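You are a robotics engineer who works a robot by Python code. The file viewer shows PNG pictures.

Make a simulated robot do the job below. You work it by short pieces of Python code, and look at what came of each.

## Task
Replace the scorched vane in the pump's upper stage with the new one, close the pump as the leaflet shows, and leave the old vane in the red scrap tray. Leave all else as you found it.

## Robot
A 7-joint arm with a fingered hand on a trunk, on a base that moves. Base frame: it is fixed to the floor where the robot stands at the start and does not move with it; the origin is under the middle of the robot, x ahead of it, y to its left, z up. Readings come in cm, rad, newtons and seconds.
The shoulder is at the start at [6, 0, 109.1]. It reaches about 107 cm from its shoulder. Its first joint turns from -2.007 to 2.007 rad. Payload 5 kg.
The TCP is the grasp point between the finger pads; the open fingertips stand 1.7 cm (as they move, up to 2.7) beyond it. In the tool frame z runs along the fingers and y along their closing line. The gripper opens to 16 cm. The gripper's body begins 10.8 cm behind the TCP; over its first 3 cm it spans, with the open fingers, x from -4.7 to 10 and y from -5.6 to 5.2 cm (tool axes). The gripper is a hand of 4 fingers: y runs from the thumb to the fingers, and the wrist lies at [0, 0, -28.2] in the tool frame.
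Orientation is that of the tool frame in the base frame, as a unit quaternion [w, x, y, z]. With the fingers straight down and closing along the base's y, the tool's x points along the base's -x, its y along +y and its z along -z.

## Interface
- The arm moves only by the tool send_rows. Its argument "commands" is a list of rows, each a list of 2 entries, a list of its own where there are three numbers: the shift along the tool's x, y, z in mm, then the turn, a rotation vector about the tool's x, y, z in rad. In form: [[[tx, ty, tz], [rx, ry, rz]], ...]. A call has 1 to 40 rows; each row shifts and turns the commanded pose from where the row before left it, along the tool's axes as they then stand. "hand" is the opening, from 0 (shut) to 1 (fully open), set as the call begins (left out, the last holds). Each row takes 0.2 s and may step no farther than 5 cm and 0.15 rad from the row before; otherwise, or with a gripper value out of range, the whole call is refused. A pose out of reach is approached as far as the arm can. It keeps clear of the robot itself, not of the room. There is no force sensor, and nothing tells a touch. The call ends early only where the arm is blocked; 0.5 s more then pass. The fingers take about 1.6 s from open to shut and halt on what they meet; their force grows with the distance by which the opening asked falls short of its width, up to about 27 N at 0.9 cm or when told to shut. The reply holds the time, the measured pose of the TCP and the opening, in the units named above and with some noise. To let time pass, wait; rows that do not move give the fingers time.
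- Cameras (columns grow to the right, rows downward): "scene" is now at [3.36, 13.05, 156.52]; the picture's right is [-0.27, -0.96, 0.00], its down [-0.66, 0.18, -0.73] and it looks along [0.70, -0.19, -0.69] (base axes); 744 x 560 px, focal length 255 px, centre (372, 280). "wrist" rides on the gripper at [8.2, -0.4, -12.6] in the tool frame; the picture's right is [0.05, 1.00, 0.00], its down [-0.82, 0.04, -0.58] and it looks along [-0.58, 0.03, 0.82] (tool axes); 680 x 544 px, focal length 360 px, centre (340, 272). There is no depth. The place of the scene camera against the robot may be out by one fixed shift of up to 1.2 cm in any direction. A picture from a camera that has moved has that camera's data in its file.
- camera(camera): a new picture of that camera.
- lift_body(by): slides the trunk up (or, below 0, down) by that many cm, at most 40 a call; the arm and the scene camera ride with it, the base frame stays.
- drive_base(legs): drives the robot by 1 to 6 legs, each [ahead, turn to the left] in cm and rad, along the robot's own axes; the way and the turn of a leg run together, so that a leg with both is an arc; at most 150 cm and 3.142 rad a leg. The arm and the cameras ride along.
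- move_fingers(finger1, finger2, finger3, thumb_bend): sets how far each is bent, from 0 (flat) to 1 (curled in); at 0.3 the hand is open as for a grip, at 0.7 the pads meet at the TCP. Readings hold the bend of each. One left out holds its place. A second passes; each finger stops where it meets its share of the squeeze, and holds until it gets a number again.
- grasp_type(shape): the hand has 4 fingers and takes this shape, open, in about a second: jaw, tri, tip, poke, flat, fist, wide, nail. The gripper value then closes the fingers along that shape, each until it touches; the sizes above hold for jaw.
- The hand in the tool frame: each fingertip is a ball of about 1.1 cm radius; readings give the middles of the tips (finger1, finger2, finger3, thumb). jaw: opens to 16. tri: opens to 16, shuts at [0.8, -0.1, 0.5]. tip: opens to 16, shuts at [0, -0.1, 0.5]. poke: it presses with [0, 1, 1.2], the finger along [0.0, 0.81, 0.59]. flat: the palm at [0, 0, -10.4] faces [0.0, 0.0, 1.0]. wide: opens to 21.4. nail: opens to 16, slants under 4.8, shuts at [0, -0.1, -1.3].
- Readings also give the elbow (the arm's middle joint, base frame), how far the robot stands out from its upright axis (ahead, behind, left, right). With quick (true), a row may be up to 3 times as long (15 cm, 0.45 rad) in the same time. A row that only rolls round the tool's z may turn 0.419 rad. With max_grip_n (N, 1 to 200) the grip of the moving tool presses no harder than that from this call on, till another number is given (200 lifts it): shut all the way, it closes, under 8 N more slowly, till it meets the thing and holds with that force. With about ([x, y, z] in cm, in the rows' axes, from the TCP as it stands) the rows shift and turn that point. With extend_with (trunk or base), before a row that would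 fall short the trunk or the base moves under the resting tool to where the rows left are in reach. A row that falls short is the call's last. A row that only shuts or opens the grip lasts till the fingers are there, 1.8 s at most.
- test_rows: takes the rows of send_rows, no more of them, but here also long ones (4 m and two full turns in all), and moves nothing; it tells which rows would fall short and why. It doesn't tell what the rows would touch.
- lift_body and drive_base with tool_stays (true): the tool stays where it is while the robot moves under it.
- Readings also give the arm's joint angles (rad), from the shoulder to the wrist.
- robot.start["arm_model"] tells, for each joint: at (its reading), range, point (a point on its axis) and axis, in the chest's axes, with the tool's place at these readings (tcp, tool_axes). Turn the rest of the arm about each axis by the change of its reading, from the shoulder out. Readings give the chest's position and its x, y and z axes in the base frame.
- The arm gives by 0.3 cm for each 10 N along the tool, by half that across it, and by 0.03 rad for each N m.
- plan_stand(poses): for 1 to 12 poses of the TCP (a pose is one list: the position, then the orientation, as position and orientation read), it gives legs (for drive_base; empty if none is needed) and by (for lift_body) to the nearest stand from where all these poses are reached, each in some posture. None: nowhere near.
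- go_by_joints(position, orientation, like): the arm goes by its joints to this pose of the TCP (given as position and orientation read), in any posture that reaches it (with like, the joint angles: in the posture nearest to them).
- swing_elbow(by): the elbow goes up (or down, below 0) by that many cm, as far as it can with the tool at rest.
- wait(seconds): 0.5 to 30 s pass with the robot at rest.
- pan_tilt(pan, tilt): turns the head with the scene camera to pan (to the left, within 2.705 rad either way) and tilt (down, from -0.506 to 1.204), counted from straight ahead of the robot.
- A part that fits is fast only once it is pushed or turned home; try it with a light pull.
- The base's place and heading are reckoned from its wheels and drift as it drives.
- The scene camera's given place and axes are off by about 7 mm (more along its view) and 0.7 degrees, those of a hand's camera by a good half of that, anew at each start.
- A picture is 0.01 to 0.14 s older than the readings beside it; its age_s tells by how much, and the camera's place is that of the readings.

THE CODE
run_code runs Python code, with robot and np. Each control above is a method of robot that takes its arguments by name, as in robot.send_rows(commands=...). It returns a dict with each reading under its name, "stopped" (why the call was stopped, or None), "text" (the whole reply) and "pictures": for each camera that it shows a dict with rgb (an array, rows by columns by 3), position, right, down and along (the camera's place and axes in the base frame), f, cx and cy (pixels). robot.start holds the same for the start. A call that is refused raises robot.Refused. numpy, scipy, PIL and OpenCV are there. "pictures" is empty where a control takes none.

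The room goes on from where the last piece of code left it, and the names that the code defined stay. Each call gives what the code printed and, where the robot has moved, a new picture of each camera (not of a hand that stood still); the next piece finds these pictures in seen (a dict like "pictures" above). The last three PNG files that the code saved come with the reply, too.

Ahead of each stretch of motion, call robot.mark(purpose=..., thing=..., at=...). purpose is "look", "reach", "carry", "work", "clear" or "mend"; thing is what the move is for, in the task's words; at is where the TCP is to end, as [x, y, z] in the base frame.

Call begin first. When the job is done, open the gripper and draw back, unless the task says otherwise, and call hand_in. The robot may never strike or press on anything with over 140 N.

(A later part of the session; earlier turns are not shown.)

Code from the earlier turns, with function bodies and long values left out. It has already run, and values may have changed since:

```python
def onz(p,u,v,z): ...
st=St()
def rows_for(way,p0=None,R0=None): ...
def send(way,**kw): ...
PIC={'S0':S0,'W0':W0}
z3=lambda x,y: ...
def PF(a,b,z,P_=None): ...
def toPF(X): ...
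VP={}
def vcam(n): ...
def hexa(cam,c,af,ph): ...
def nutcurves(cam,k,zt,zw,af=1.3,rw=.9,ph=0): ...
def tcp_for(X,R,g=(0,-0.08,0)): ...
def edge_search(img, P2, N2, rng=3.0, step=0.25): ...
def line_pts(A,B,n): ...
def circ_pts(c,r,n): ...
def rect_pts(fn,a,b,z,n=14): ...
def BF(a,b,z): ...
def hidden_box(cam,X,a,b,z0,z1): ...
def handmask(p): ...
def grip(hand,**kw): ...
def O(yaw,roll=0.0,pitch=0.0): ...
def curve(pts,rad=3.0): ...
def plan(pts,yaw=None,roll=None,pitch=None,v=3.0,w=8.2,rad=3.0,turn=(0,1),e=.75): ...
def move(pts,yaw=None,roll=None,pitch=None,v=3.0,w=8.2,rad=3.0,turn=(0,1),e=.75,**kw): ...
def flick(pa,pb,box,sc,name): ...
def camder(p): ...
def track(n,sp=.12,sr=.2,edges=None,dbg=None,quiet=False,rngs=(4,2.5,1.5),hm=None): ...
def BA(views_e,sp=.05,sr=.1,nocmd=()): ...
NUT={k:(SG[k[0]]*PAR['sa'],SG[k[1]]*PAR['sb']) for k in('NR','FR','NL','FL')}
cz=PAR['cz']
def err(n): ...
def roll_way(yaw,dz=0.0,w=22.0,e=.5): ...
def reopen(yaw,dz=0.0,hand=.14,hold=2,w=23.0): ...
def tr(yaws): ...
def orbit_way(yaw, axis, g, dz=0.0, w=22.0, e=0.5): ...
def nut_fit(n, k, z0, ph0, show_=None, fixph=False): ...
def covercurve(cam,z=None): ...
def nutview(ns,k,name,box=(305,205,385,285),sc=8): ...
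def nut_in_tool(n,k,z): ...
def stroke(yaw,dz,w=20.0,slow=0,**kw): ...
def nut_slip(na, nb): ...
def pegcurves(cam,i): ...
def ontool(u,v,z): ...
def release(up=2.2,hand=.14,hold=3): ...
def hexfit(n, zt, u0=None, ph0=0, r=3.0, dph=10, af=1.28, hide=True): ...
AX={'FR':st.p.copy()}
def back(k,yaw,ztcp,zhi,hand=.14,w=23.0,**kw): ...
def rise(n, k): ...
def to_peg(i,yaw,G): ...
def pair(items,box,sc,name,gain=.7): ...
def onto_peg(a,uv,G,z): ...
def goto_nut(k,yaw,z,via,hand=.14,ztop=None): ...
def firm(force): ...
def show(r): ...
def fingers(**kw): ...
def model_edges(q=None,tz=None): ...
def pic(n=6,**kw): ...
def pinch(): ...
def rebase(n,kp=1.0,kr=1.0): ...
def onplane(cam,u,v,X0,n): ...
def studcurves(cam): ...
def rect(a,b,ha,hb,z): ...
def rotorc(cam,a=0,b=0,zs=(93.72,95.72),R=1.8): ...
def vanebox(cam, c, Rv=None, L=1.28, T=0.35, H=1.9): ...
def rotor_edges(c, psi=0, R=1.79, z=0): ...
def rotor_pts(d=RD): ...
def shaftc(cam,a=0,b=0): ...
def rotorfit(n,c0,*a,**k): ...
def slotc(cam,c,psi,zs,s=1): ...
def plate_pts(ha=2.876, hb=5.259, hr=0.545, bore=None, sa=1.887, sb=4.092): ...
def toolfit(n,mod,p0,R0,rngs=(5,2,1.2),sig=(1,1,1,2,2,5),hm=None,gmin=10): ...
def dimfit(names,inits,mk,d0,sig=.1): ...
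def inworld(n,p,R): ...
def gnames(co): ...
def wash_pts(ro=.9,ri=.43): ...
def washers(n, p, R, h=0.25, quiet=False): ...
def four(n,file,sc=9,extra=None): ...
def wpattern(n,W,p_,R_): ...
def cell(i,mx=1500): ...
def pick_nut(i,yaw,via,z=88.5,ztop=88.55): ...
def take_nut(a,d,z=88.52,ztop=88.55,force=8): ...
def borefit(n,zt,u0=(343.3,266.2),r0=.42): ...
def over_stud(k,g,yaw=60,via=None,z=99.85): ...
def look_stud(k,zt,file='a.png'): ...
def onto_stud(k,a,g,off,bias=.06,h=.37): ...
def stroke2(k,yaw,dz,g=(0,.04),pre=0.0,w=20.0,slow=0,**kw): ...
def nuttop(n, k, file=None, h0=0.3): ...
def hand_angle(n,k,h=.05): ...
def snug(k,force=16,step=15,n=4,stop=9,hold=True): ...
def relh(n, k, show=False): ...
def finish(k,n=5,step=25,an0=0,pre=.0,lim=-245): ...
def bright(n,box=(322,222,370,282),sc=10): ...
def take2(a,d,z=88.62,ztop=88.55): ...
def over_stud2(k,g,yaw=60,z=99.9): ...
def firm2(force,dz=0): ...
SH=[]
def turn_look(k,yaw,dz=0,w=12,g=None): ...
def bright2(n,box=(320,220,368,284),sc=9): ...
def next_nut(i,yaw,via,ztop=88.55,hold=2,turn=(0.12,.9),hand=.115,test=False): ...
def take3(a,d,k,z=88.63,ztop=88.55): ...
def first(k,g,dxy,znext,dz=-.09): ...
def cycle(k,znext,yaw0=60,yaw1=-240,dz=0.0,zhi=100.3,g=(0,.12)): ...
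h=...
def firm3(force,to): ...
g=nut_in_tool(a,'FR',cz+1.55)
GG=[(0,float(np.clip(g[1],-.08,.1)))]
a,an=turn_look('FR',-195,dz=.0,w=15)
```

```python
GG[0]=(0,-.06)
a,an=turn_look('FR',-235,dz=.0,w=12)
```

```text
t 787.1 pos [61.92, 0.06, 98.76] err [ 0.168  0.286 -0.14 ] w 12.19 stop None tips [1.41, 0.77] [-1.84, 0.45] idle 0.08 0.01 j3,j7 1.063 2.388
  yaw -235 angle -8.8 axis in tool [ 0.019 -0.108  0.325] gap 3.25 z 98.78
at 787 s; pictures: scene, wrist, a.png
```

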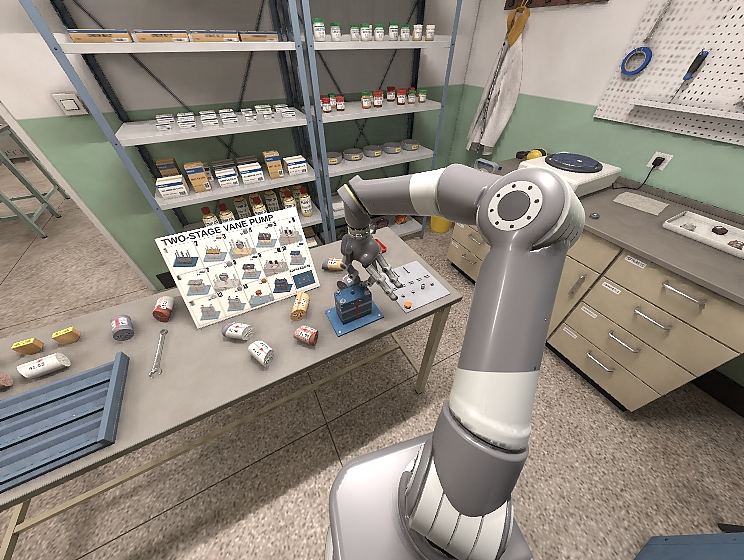

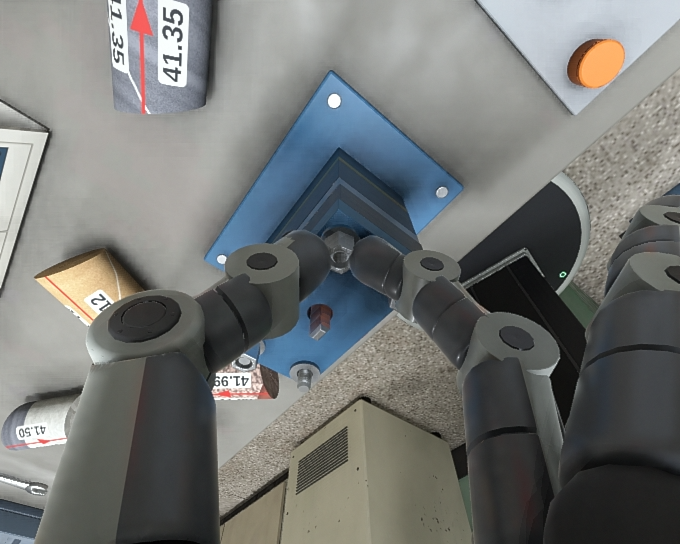

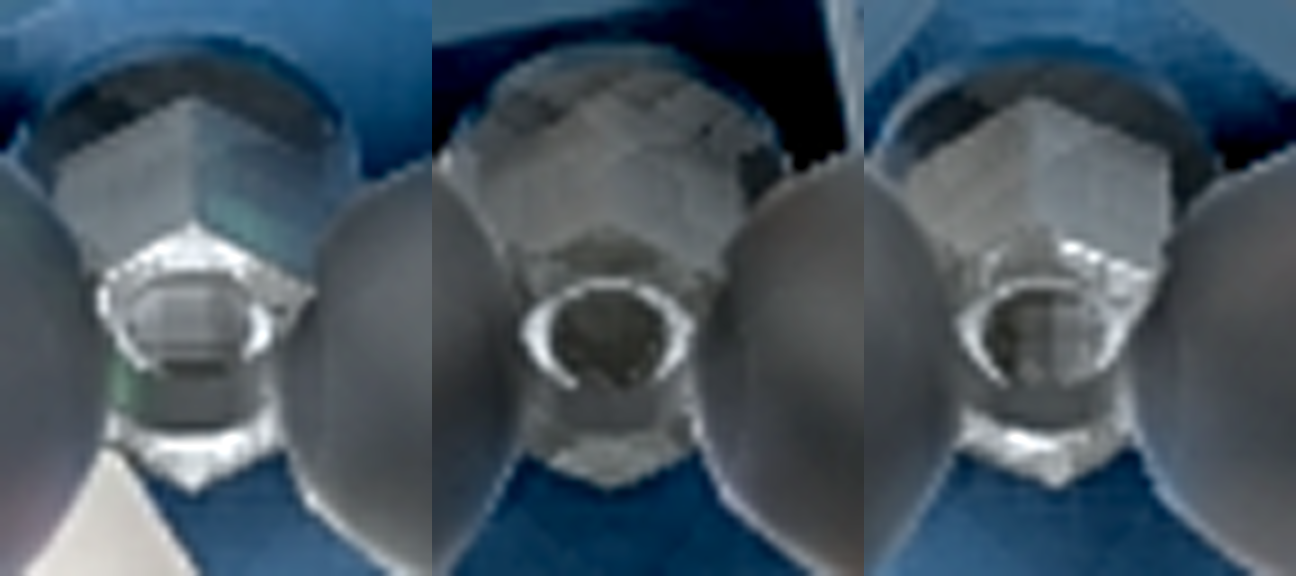

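```python
a,an=turn_look('FR',-262,dz=-.01,w=10)
print(st.last['text'])
```

```text
t 788.1 pos [61.93, 0.1, 98.75] err [ 0.194  0.302 -0.14 ] w 12.16 stop None tips [1.41, 0.77] [-1.84, 0.45] idle 0.08 0.01 j3,j7 0.991 2.829
  yaw -262 angle -8.1 axis in tool [ 0.025 -0.063  0.346] gap 3.25 z 98.80
t: 788.1
position: [61.93, 0.1, 98.75]
orientation: [0.0, 0.82, -0.573, 0.004]
gripper_width: 12.16
shape: fingers
bend: [0.08, 0.68, 0.01, 0.67]
fingertips: [[3.02, 11.59, -0.67], [0.0, 1.41, 0.77], [-3.05, 12.53, -1.59], [0.03, -1.84, 0.45]]
joint angles: [0.707, 0.627, 0.991, 1.66, -0.962, 1.377, 2.829]
elbow: [26.74, -13.5, 139.46]
joints allow a turn about the tool's z of: [0.349, -5.934]
trunk travel left (down, up): [-70.0, 29.0]
robot x, y, heading: [0.05, -0.23, 0.005]
stands out: [69.3, 30.2, 34.5, 34.5]
chest position: [0.0, 0.04, 109.07]
chest axes: [[1.0, 0.0, 0.0004], [0.0, 1.0, 0.0002], [-0.0004, -0.0002, 1.0]]
head pan, tilt: [-0.271, 0.759]
at 788 s; pictures: scene, wrist, a.png
```

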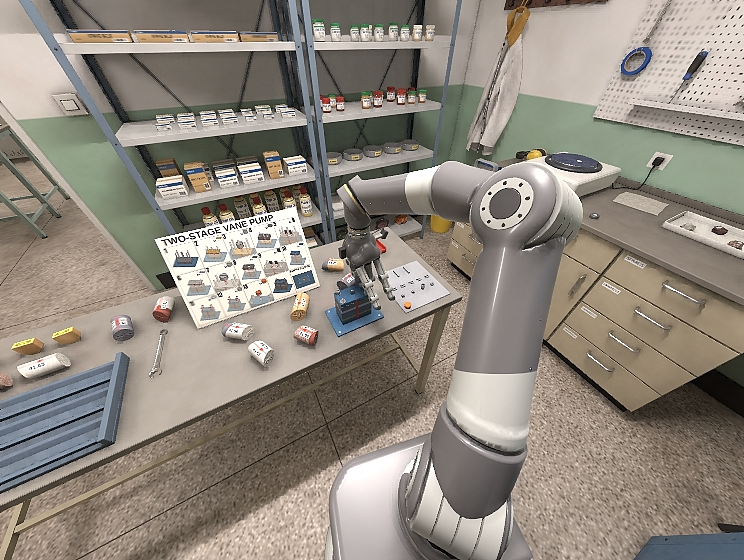

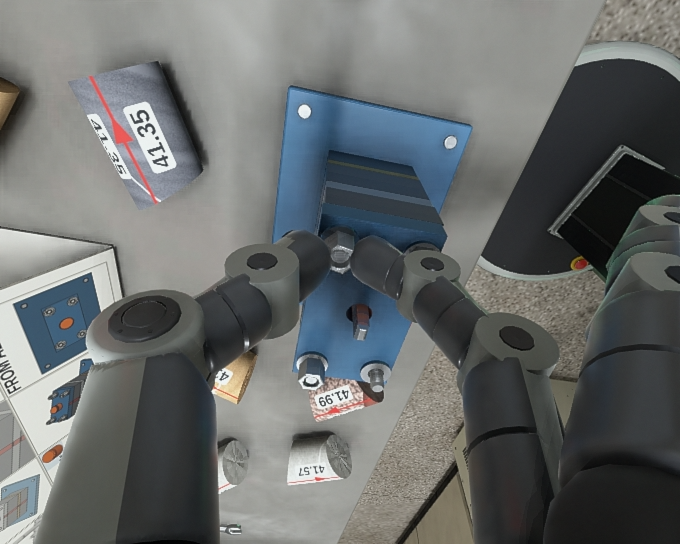

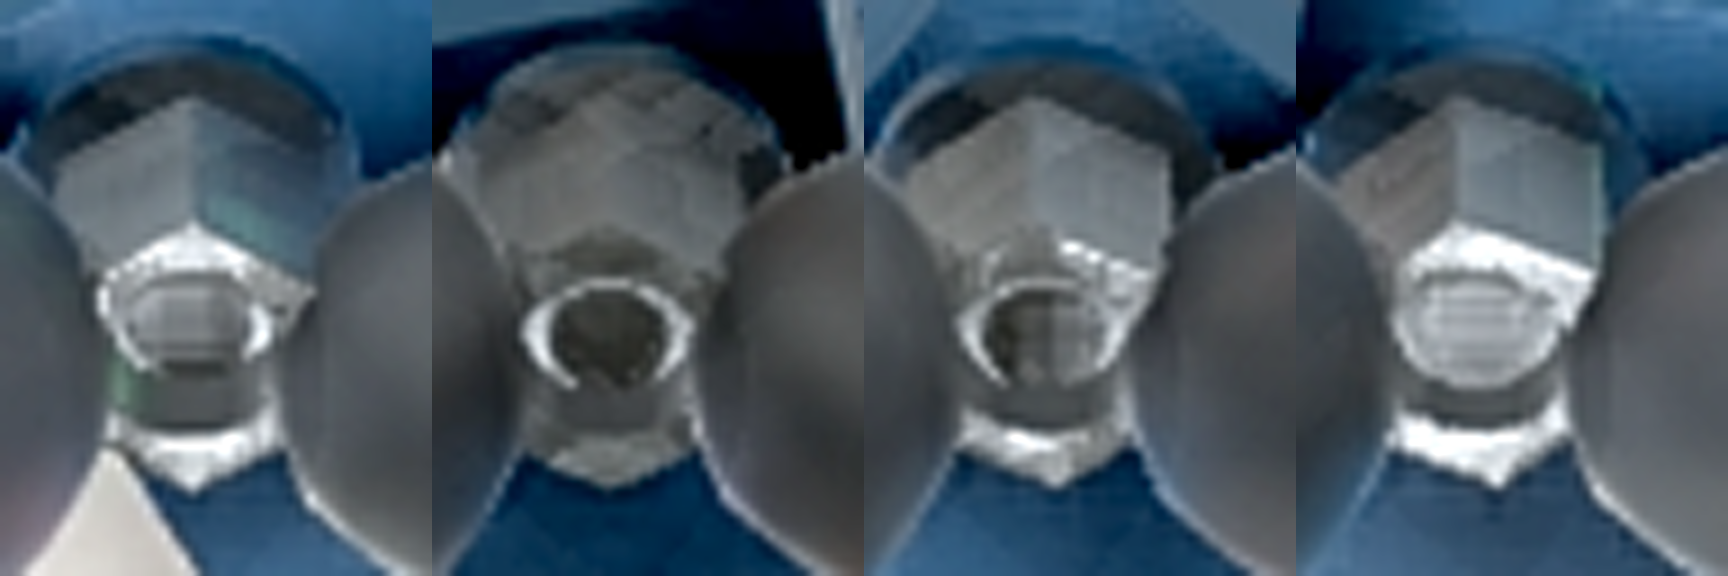

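```python
p0=st.p.copy()
r=send([(p0+[0,0,.01],st.R)],hand=.105,max_grip_n=10)
r=back('FR',-135,98.88,100.3,hand=.105,max_grip_n=10)
a=pic(16); h,an=nuttop(a,'FR','a.png'); print(nut_in_tool(a,'FR',cz+1.45+h), relh(a,'FR'))
```

```text
t 789.2 pos [62.15, -0.04, 98.84] err [ 0.414  0.162 -0.06 ] w 1.52 stop None tips [1.72, 0.54] [-2.02, 0.36] idle 0.08 0.01 j3,j7 0.99 2.826
t 792.4 pos [62.11, -0.05, 98.8] err [ 0.317  0.132 -0.08 ] w 1.74 stop None tips [1.88, 0.59] [-2.11, 0.35] idle 0.03 0.01 j3,j7 1.253 0.705
w251 pts 74 med|e| 0.13 true-cmd [ 0.307  0.092 -0.059] [-0.145 -0.274 -0.123] | true-read [-0.011 -0.04   0.021] | PF [ 1.986 -4.142 98.821]
   nut FR over seat 0.05 side px 0.6 angle in hand -3.6 score 7.0 centre px [339.98  260.898]
[-0.035 -0.107  0.307] (np.float64(0.05499999999999999), np.float64(3.9000000000000057), np.float64(8.80000000000001), np.float64(4.900000000000004))
at 792 s; pictures: scene, wrist, a.png
```

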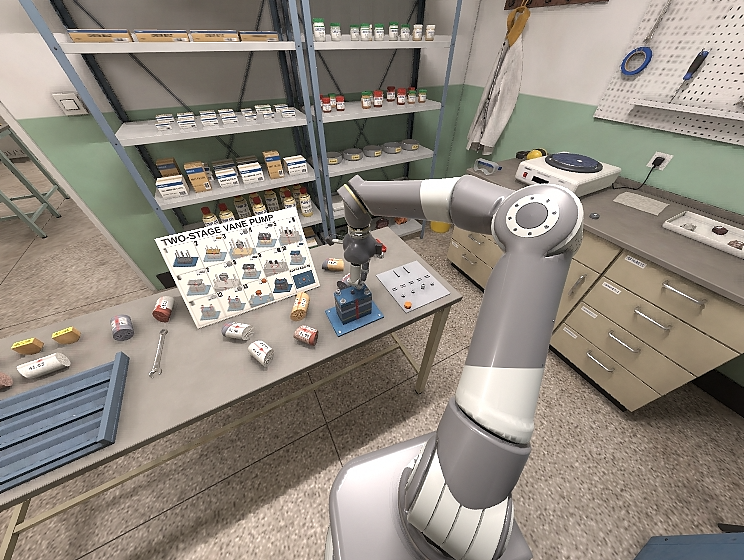

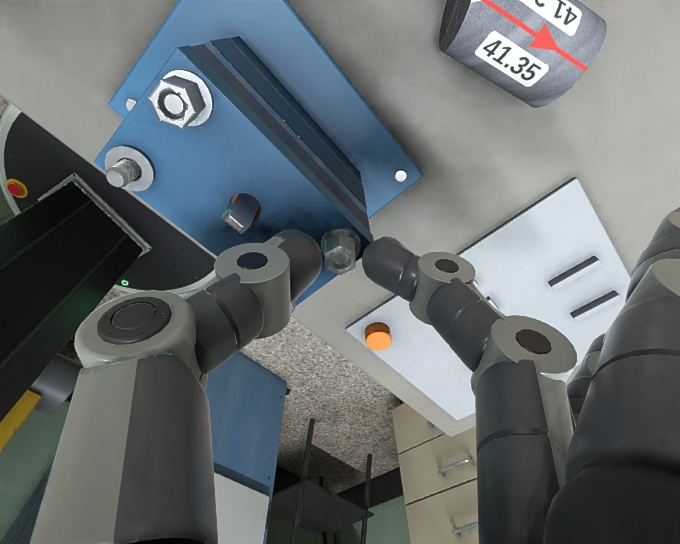

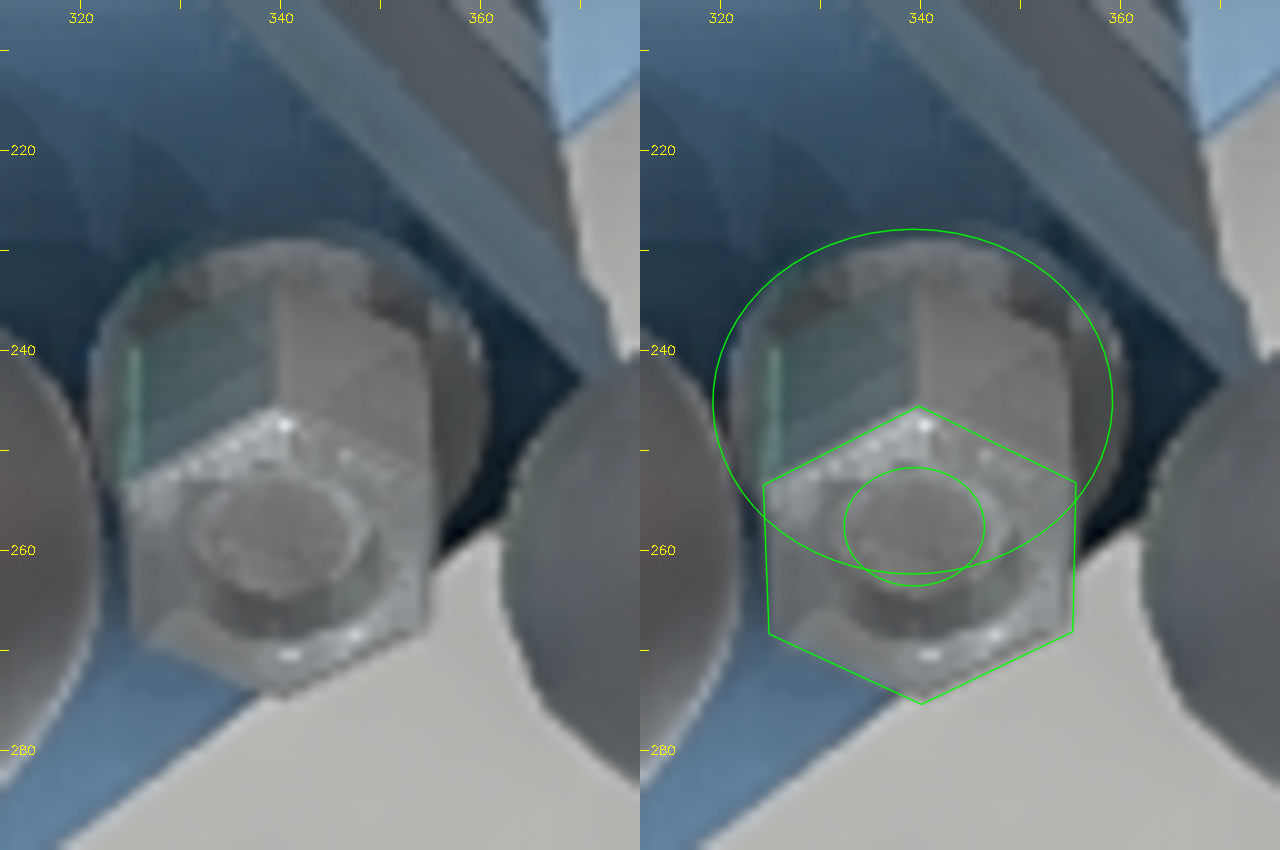

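```python
AX['FR']=PF(*NUT['FR'],98.8)-np.array([.28,.11,0])
SH.clear()
r=firm3(16,np.r_[AX['FR'][:2],98.84]); a=pic(12); SH.append(a); g=nut_in_tool(a,'FR',cz+1.5); print(g)
GG=[(0,float(np.clip(g[1],-.08,.1)))]
a,an=turn_look('FR',-170,w=10)
```

```text
t 793.9 pos [61.95, -0.04, 98.64] err [ 0.237  0.132 -0.2  ] w 0.97 stop None tips [1.31, 0.55] [-1.59, 0.37] idle 0.18 0.18 j3,j7 1.253 0.709
  fingers t 794.8 bend [0.05, 0.69, 0.03, 0.67] tips [1.31, 0.55] [-1.59, 0.37]
w252 pts 70 med|e| 0.15 true-cmd [ 0.355  0.083 -0.082] [-0.125 -0.312 -0.176] | true-read [ 0.117 -0.049  0.118] | PF [ 1.955 -4.134 98.758]
[-0.018 -0.079  0.249]
t 796.0 pos [61.97, -0.07, 98.74] err [ 0.241  0.166 -0.1  ] w 12.49 stop None tips [1.42, 0.57] [-1.72, 0.35] idle 0.05 0.02 j3,j7 1.194 1.292
  yaw -170 angle 28.9 axis in tool [ 0.048 -0.069  0.377] gap 3.14 z 98.84
at 796 s; pictures: scene, wrist, a.png
```

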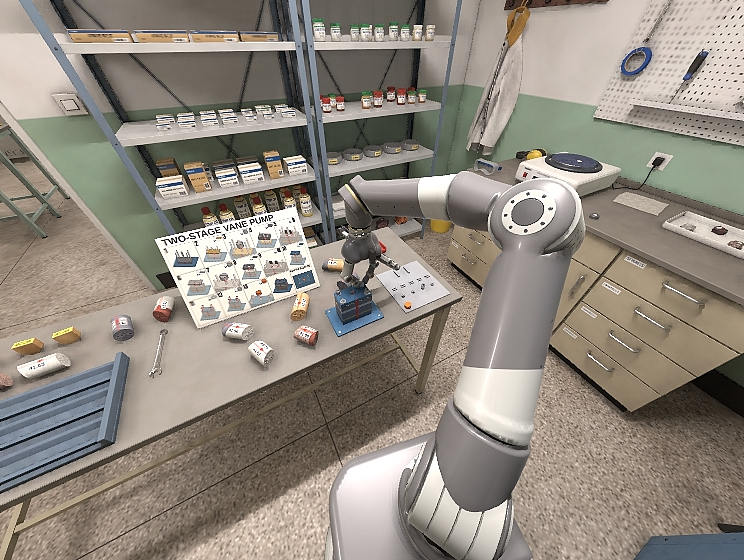

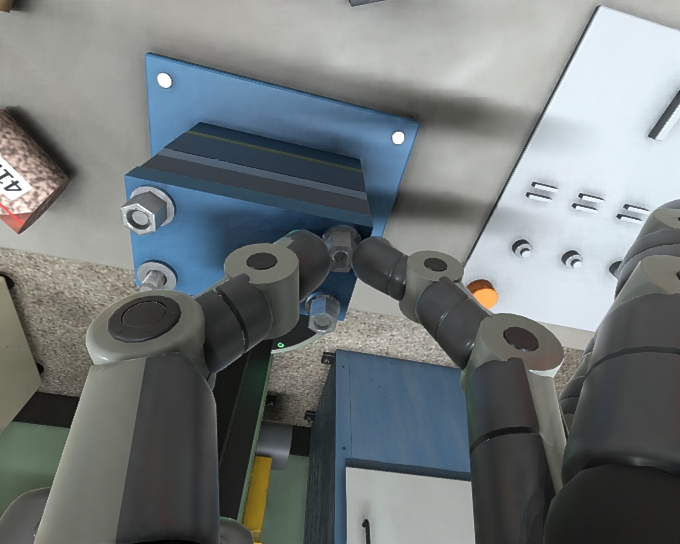

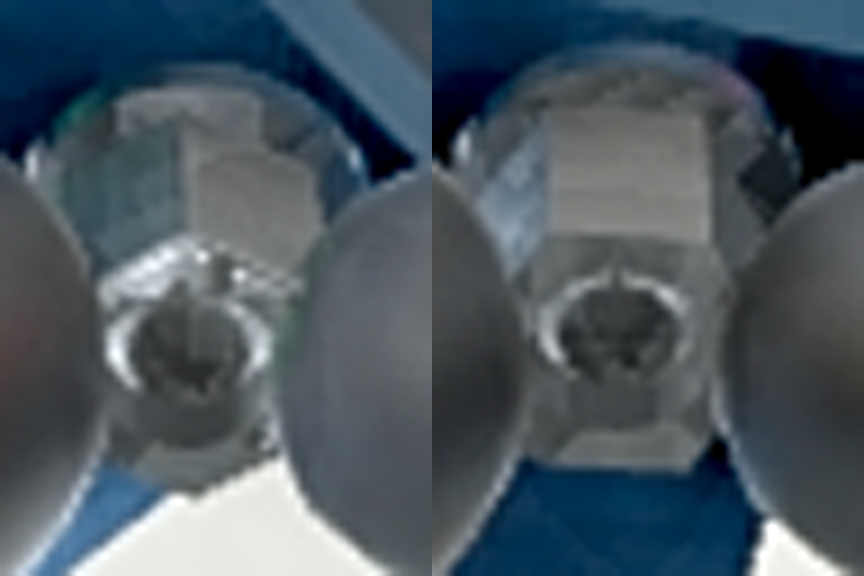

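```python
cam=vcam('w236')
for u in [(108,228),(160,200),(165,278),(213,261),(141,45),(186,88),(299,133),(454,240)]:
    print(u,toPF(onz(cam,u[0],u[1],87.3)))
next_nut(3,-120,[PF(.5,-13,103.5)],test=True)
```

```text
(108, 228) [ 12.294 -28.537  87.3  ]
(160, 200) [  8.23  -28.478  87.3  ]
(165, 278) [ 11.863 -24.14   87.3  ]
(213, 261) [  8.188 -23.763  87.3  ]
(141, 45) [  3.646 -34.575  87.3  ]
(186, 88) [  3.015 -32.283  87.3  ]
(299, 133) [ -0.747 -28.016  87.3  ]
(454, 240) [ -5.968 -18.233  87.3  ]
rows 18
[ 1.6 -4.2 98.8] -170 | [ 1.6 -4.2 98.9] -170 | [ 1.6 -4.2 99.5] -170 | [  1.6  -4.3 100.7] -170 | [  1.5  -4.9 102.3] -166 | [  1.3  -6.7 103.3] -163 | [  1.   -9.1 103.4] -159 | [  0.7 -11.8 103.3] -155 | [  0.3 -14.6 102.6] -150 | [  0.1 -17.3 101.4] -146 | [ -0.2 -20.  100.1] -141 | [ -0.4 -22.5  98.8] -137 | [ -0.7 -25.   97.6] -132 | [ -0.9 -26.9  96.1] -128 | [ -1.  -27.9  94.3] -125 | [ -1.  -28.2  92.6] -121 | [ -1.  -28.2  91.3] -120 | [ -1.  -28.2  90.7] -120 | every row is in reach
fingertips at the last pose, as now bent (base frame): [[76.7, -24.9, 91.7], [65.9, -24.5, 90.1], [75.3, -30.7, 92.0], [62.9, -23.6, 90.2]]
at 796 s; pictures: scene, wrist
```

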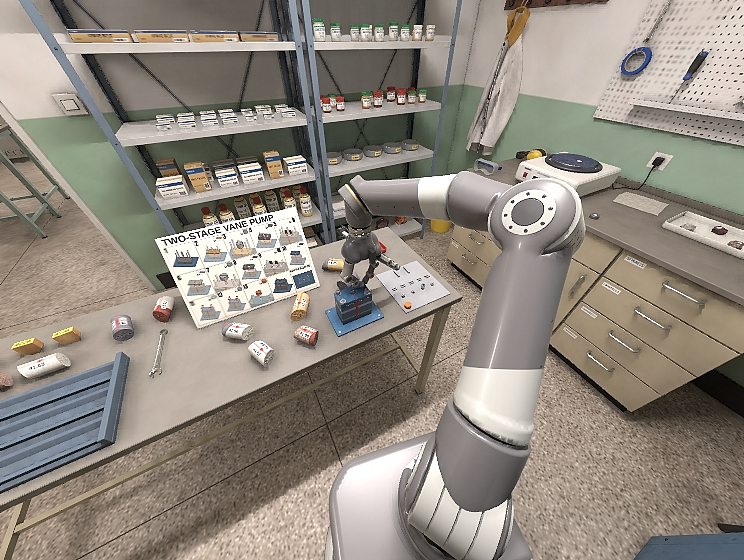

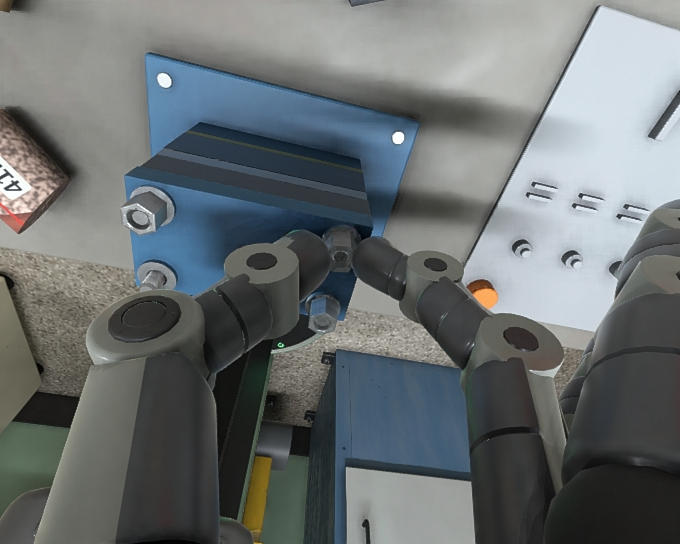

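```python
a,x,V,d=next_nut(3,-120,[PF(.5,-13,103.5)],hand=.125)
```

```text
rows 18
t 800.6 pos [64.56, -23.99, 90.59] err [ 0.321  0.222 -0.11 ] w 1.84 stop None tips [2.02, 0.73] [-2.17, 0.49] idle 0.01 0.01 j3,j7 1.1 0.037
w254 pts 29 med|e| 0.09 true-cmd [ 0.302  0.184 -0.129] [ 0.028 -0.087  0.065] | true-read [-0.019 -0.038 -0.019] | PF [ -0.666 -28.058  90.571]
   hex w254 tool xy [-0.338 -0.189] angle 1.5 score 6.9
   shift [-0.303 -0.258  0.   ]
at 801 s; pictures: scene, wrist, a.png
```

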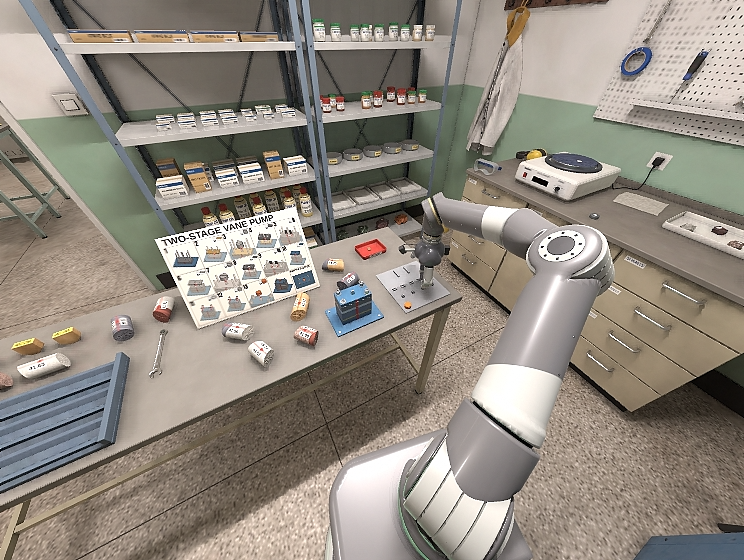

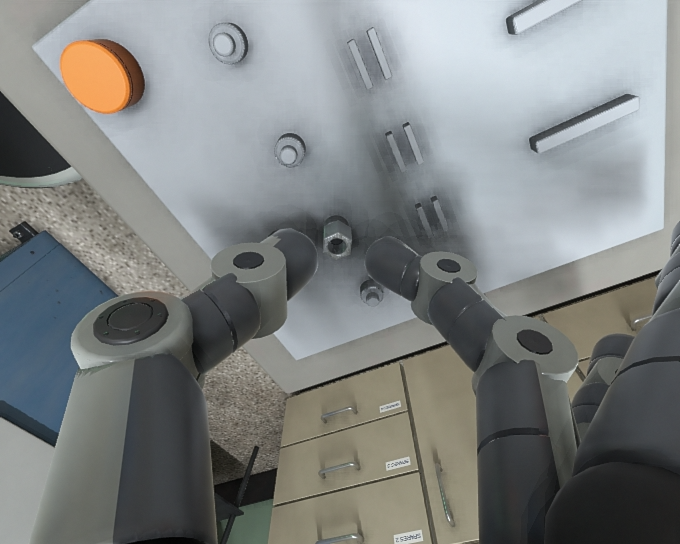

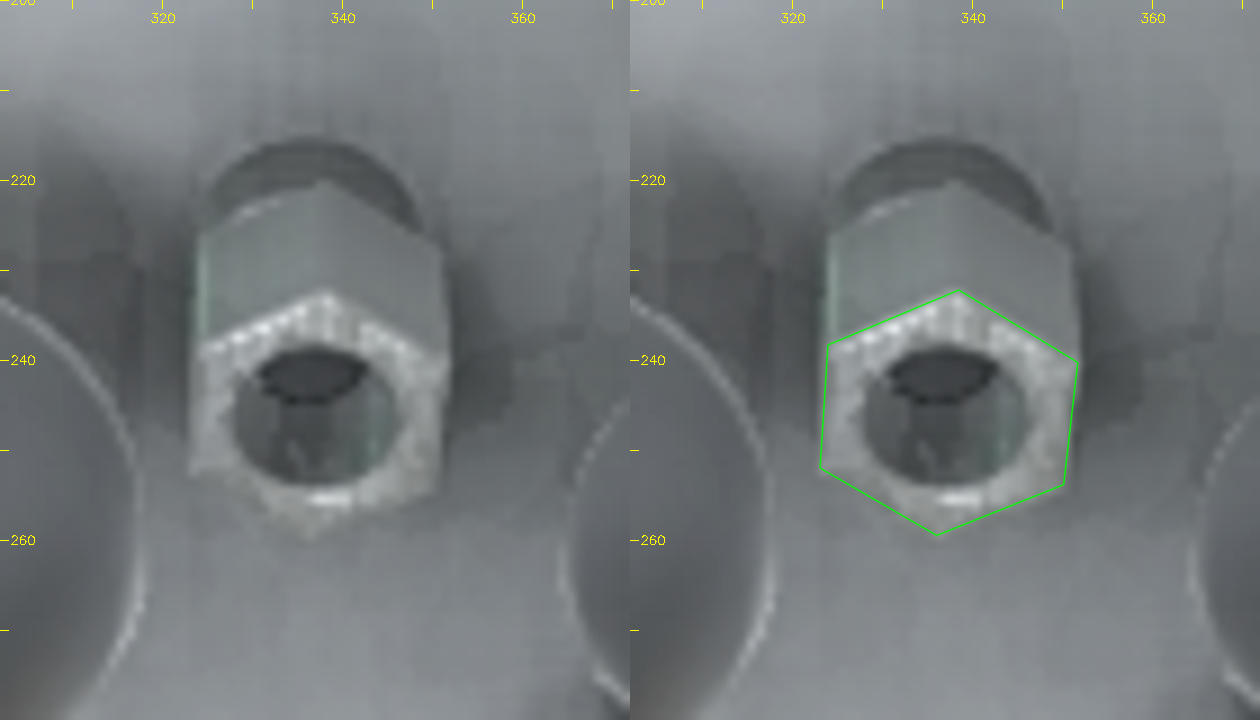

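```python
e,g=take3(a,d*1.1,'NL')
```

```text
t 801.9 pos [64.28, -24.45, 88.73] err [ 0.325  0.003 -0.029] w 1.84 stop None tips [2.02, 0.73] [-2.17, 0.49] idle 0.01 0.01 j3,j7 1.084 0.058
w255 pts 19 med|e| 0.06 true-cmd [ 0.348  0.036 -0.069] [-0.002 -0.147  0.064] | true-read [ 0.023  0.033 -0.039] | PF [ -0.981 -28.388  88.691]
   hex w255 tool xy [ 0.032 -0.075] angle 1.1 score 7.7
t 803.7 pos [64.28, -24.45, 88.73] err [ 0.325  0.003 -0.029] w 0.93 stop None tips [1.38, 0.52] [-1.74, 0.44] idle 0.22 0.22 j3,j7 1.084 0.058
  fingers t 804.6 bend [0.15, 0.68, 0.14, 0.67] tips [1.38, 0.52] [-1.74, 0.44]
  fingers t 805.5 bend [0.04, 0.68, 0.12, 0.67] tips [1.38, 0.52] [-1.74, 0.44]
  fingers t 806.4 bend [0.0, 0.68, 0.05, 0.67] tips [1.38, 0.52] [-1.74, 0.44]
w256 pts 17 med|e| 0.05 true-cmd [ 0.342  0.036 -0.062] [ 0.014 -0.169  0.053] | true-read [ 0.017  0.033 -0.033] | PF [ -0.986 -28.387  88.697]
   hex w256 tool xy [-0.037 -0.087] angle -2.5 score 6.6
t 807.6 pos [64.32, -24.44, 90.21] err [ 0.365  0.013 -0.049] w 13.19 stop None tips [1.38, 0.52] [-1.74, 0.44] idle 0.0 0.02 j3,j7 1.101 0.038
w257 pts 21 med|e| 0.06 true-cmd [ 0.365  0.092 -0.02 ] [ 0.076 -0.198  0.018] | true-read [0.    0.08  0.029] | PF [ -0.952 -28.336  90.239]
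[-0.023 -0.063  0.147]
at 808 s; pictures: scene, wrist, a.png
```

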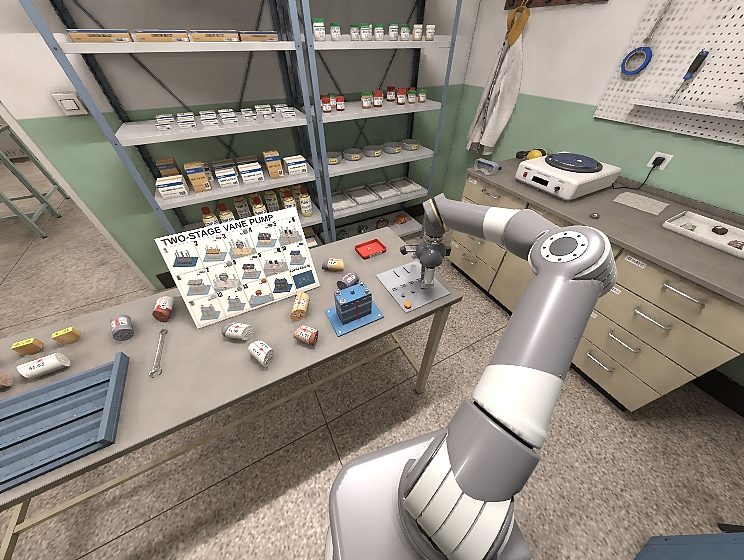

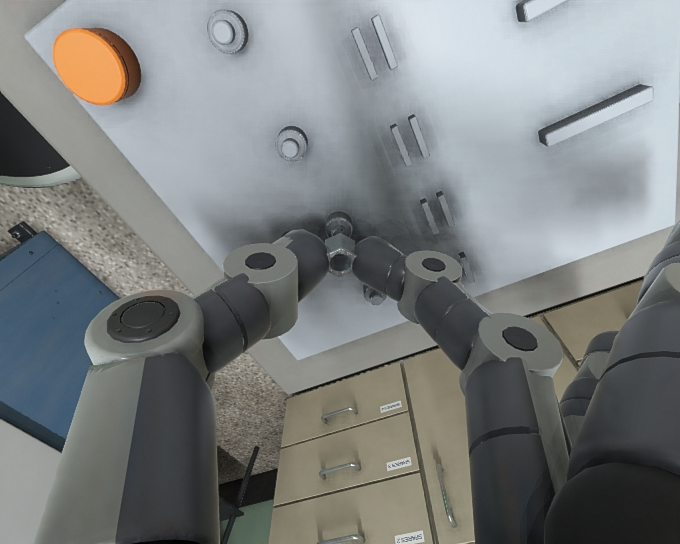

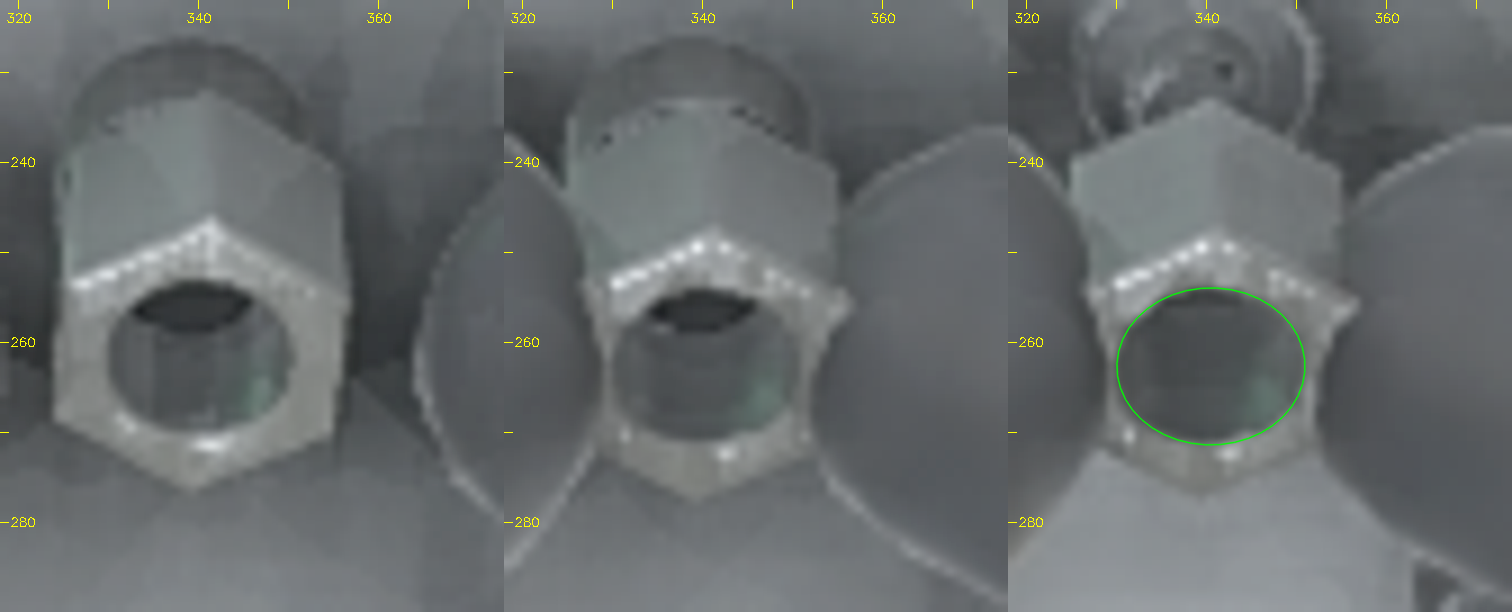

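```python
rebase(e,.8,.6)
t=PF(*NUT['NL'],100.0)-O(60).apply([g[0],g[1],0]); w=toPF(st.p)
way,ang=plan([st.p+[0,0,7.5],PF(w[0],-19,102),np.r_[t[:2],103],t],yaw=60,turn=(0.08,.88),v=2.8,rad=3.5,e=.92)
tx=robot.test_rows(commands=rows_for(way))['text']; print(len(way),tx)
if 'every row is in reach' in tx:
    r=send(way); st.yaw,st.roll,st.pitch=ang
    if 'out of reach' in r['text']: print(r['text'])
    a,g,off=look_stud('NL',g[2])
```

```text
31 every row is in reach
fingertips at the last pose, as now bent (base frame): [[43.6, 8.2, 101.3], [55.1, 7.7, 99.2], [45.7, 13.9, 101.1], [58.1, 6.7, 99.4]]
t 814.1 pos [56.44, 7.3, 99.79] err [-0.073  0.158 -0.21 ] w 13.18 stop None tips [1.38, 0.52] [-1.74, 0.44] idle 0.0 0.02 j3,j7 1.513 -2.452
w258 pts 39 med|e| 0.27 true-cmd [-0.08   0.065 -0.12 ] [-0.189 -0.136 -0.195] | true-read [-0.007 -0.093  0.09 ] | PF [-2.017  4.184 99.88 ]
   nut in tool [-0.032 -0.059  0.147] off stud (a,b) [-0.062  0.089] nut top over seat 1.27
at 814 s; pictures: scene, wrist, a.png
```

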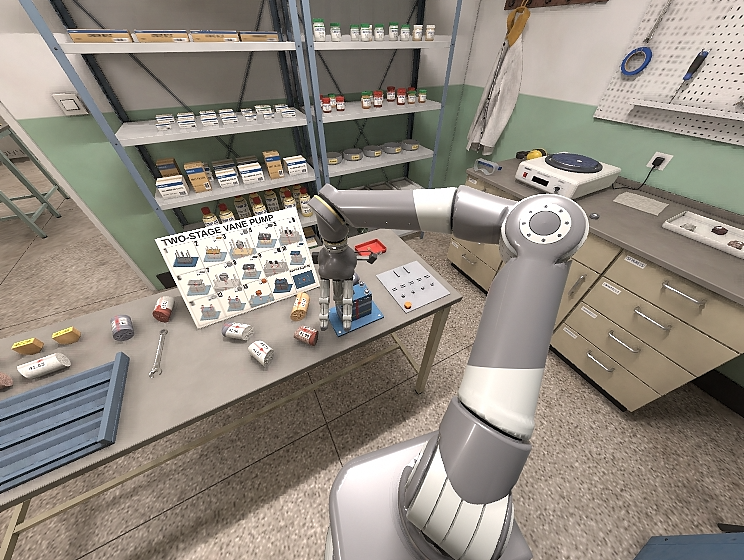

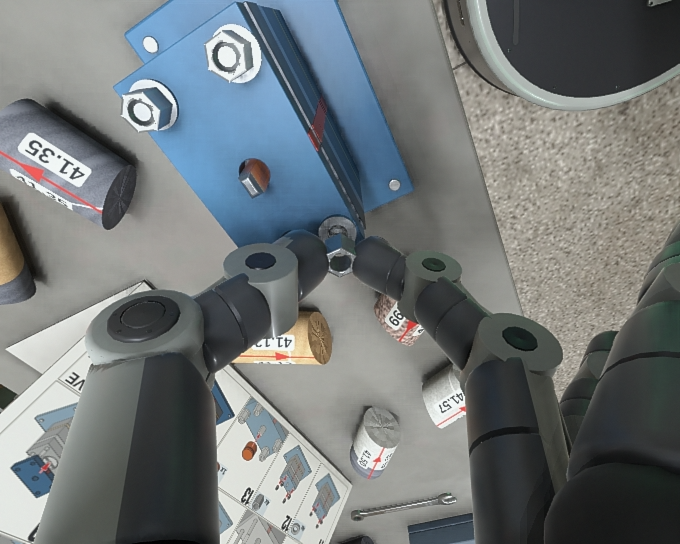

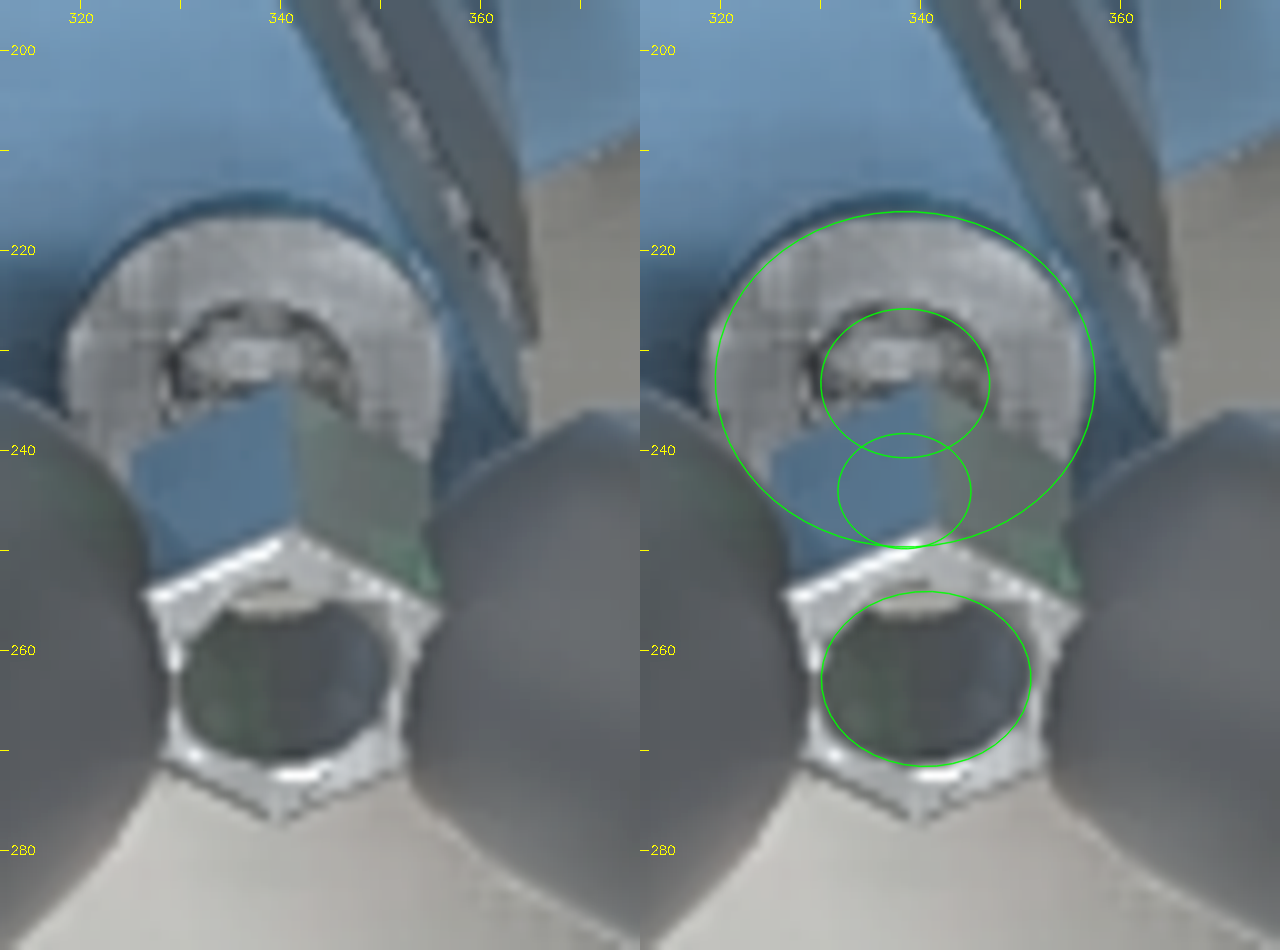

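```python
a,g,off=onto_stud('NL',a,g,off*1.1,bias=.02,h=.42)
print(toPF(VP[a][0]),st.p)
```

```text
t 815.9 pos [56.51, 7.18, 98.95] err [-0.097  0.101 -0.195] w 13.16 stop None tips [1.38, 0.52] [-1.74, 0.44] idle 0.0 0.02 j3,j7 1.499 -2.44
w259 pts 39 med|e| 0.27 true-cmd [-0.072  0.089 -0.147] [-0.097 -0.104 -0.193] | true-read [ 0.025 -0.012  0.049] | PF [-1.926  4.124 98.999]
   nut in tool [-0.065 -0.06   0.147] off stud (a,b) [0.047 0.058] nut top over seat 0.39
[-1.926  4.124 98.999] [56.607  7.079 99.145]
at 816 s; pictures: scene, wrist, a.png
```

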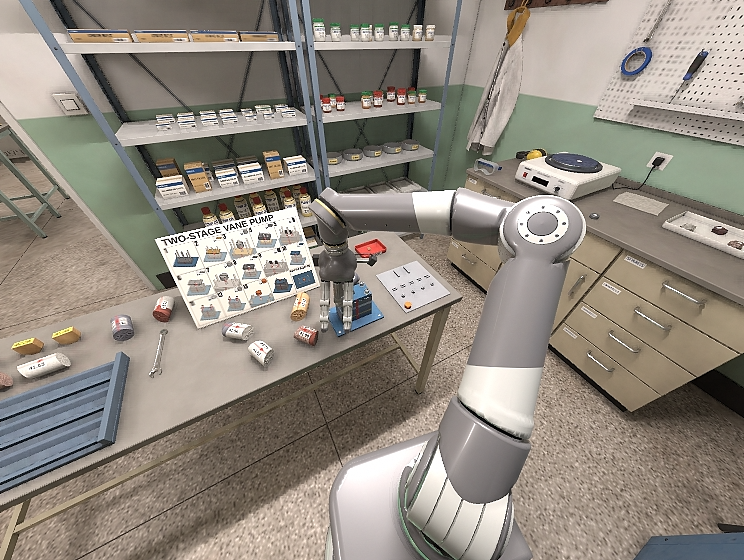

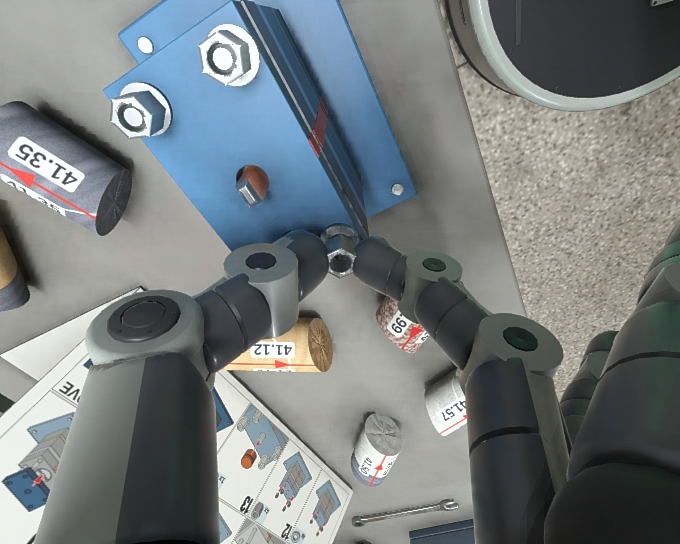

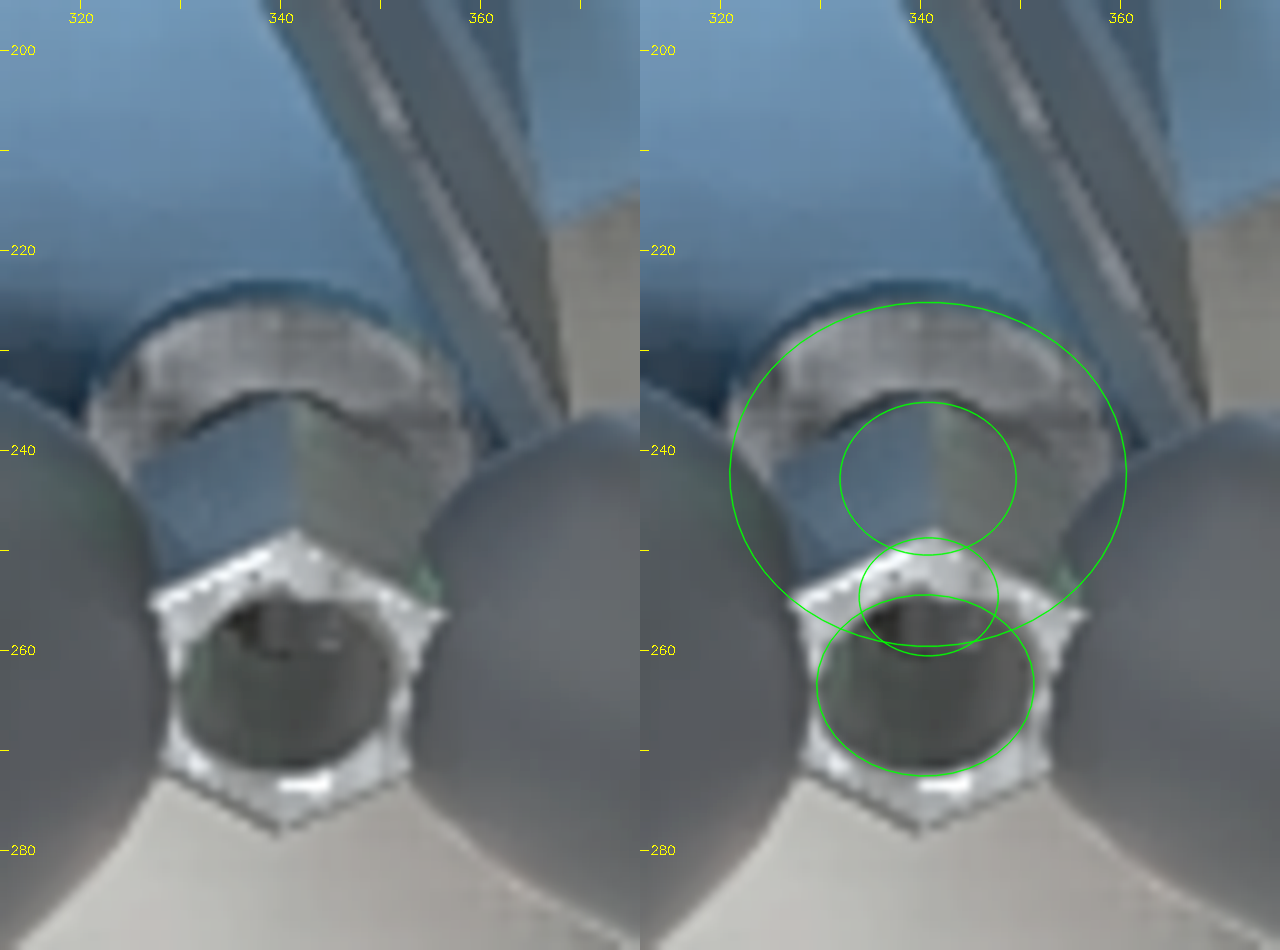

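```python
def first(k,g,dxy,znext,dz=-.09,pre=0):
    AX[k]=PF(*NUT[k],98.8)-np.r_[dxy,0]
    robot.mark(purpose='work',thing='nut',at=PF(*NUT[k],98.85).tolist())
    r=stroke2(k,-240,dz,g=(g[0],g[1]),pre=pre,slow=24,w=17)
    a=pic(6); q=nut_in_tool(a,k,cz+1.9); t=st.last['fingertips']; print('   end of stroke: axis in tool',q[:2],'gap %.2f'%(t[1][1]-t[3][1]))
    if np.hypot(*q[:2])>.4 or st.last['stopped'] or 'out of reach' in st.last['text']: 
        print(st.last['text']); pair([(PIC[a],[])],(300,205,390,300),8,'a.png'); return a,None,None
    r=back(k,60,znext,100.3,max_grip_n=10,hand=.12)
    if 'out of reach' in st.last['text']: print(st.last['text'])
    b=pic(10); h,an=nuttop(b,k,'a.png'); print('   axis in tool',nut_in_tool(b,k,cz+1.45+h))
    return b,h,an
a,h,an=first('NL',g,(-.075,.08),99.03,dz=-.06,pre=.12)
```

```text
t 820.6 pos [56.47, 7.0, 98.85] err [-0.183  0.024 -0.115] w 13.17 stop None tips [1.38, 0.52] [-1.74, 0.44] idle 0.0 0.02 j3,j7 1.018 2.594
w260 pts 30 med|e| 0.24 true-cmd [-0.078  0.065 -0.082] [-0.142 -0.091 -0.328] | true-read [0.106 0.041 0.034] | PF [-1.913  3.992 98.884]
   end of stroke: axis in tool [-0.075 -0.072] gap 3.12
t 825.8 pos [56.47, 7.07, 98.91] err [-0.185  0.005 -0.12 ] w 1.8 stop None tips [2.0, 0.7] [-2.14, 0.5] idle 0.01 0.03 j3,j7 1.51 -2.447
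w261 pts 38 med|e| 0.29 true-cmd [-0.074  0.077 -0.061] [-0.12  -0.183  0.121] | true-read [0.111 0.072 0.059] | PF [-1.887  4.089 98.969]
   nut NL over seat 0.40 side px -0.3 angle in hand -0.9 score 8.7 centre px [341.827 262.922]
   axis in tool [-0.002  0.002  0.111]
at 826 s; pictures: scene, wrist, a.png
```

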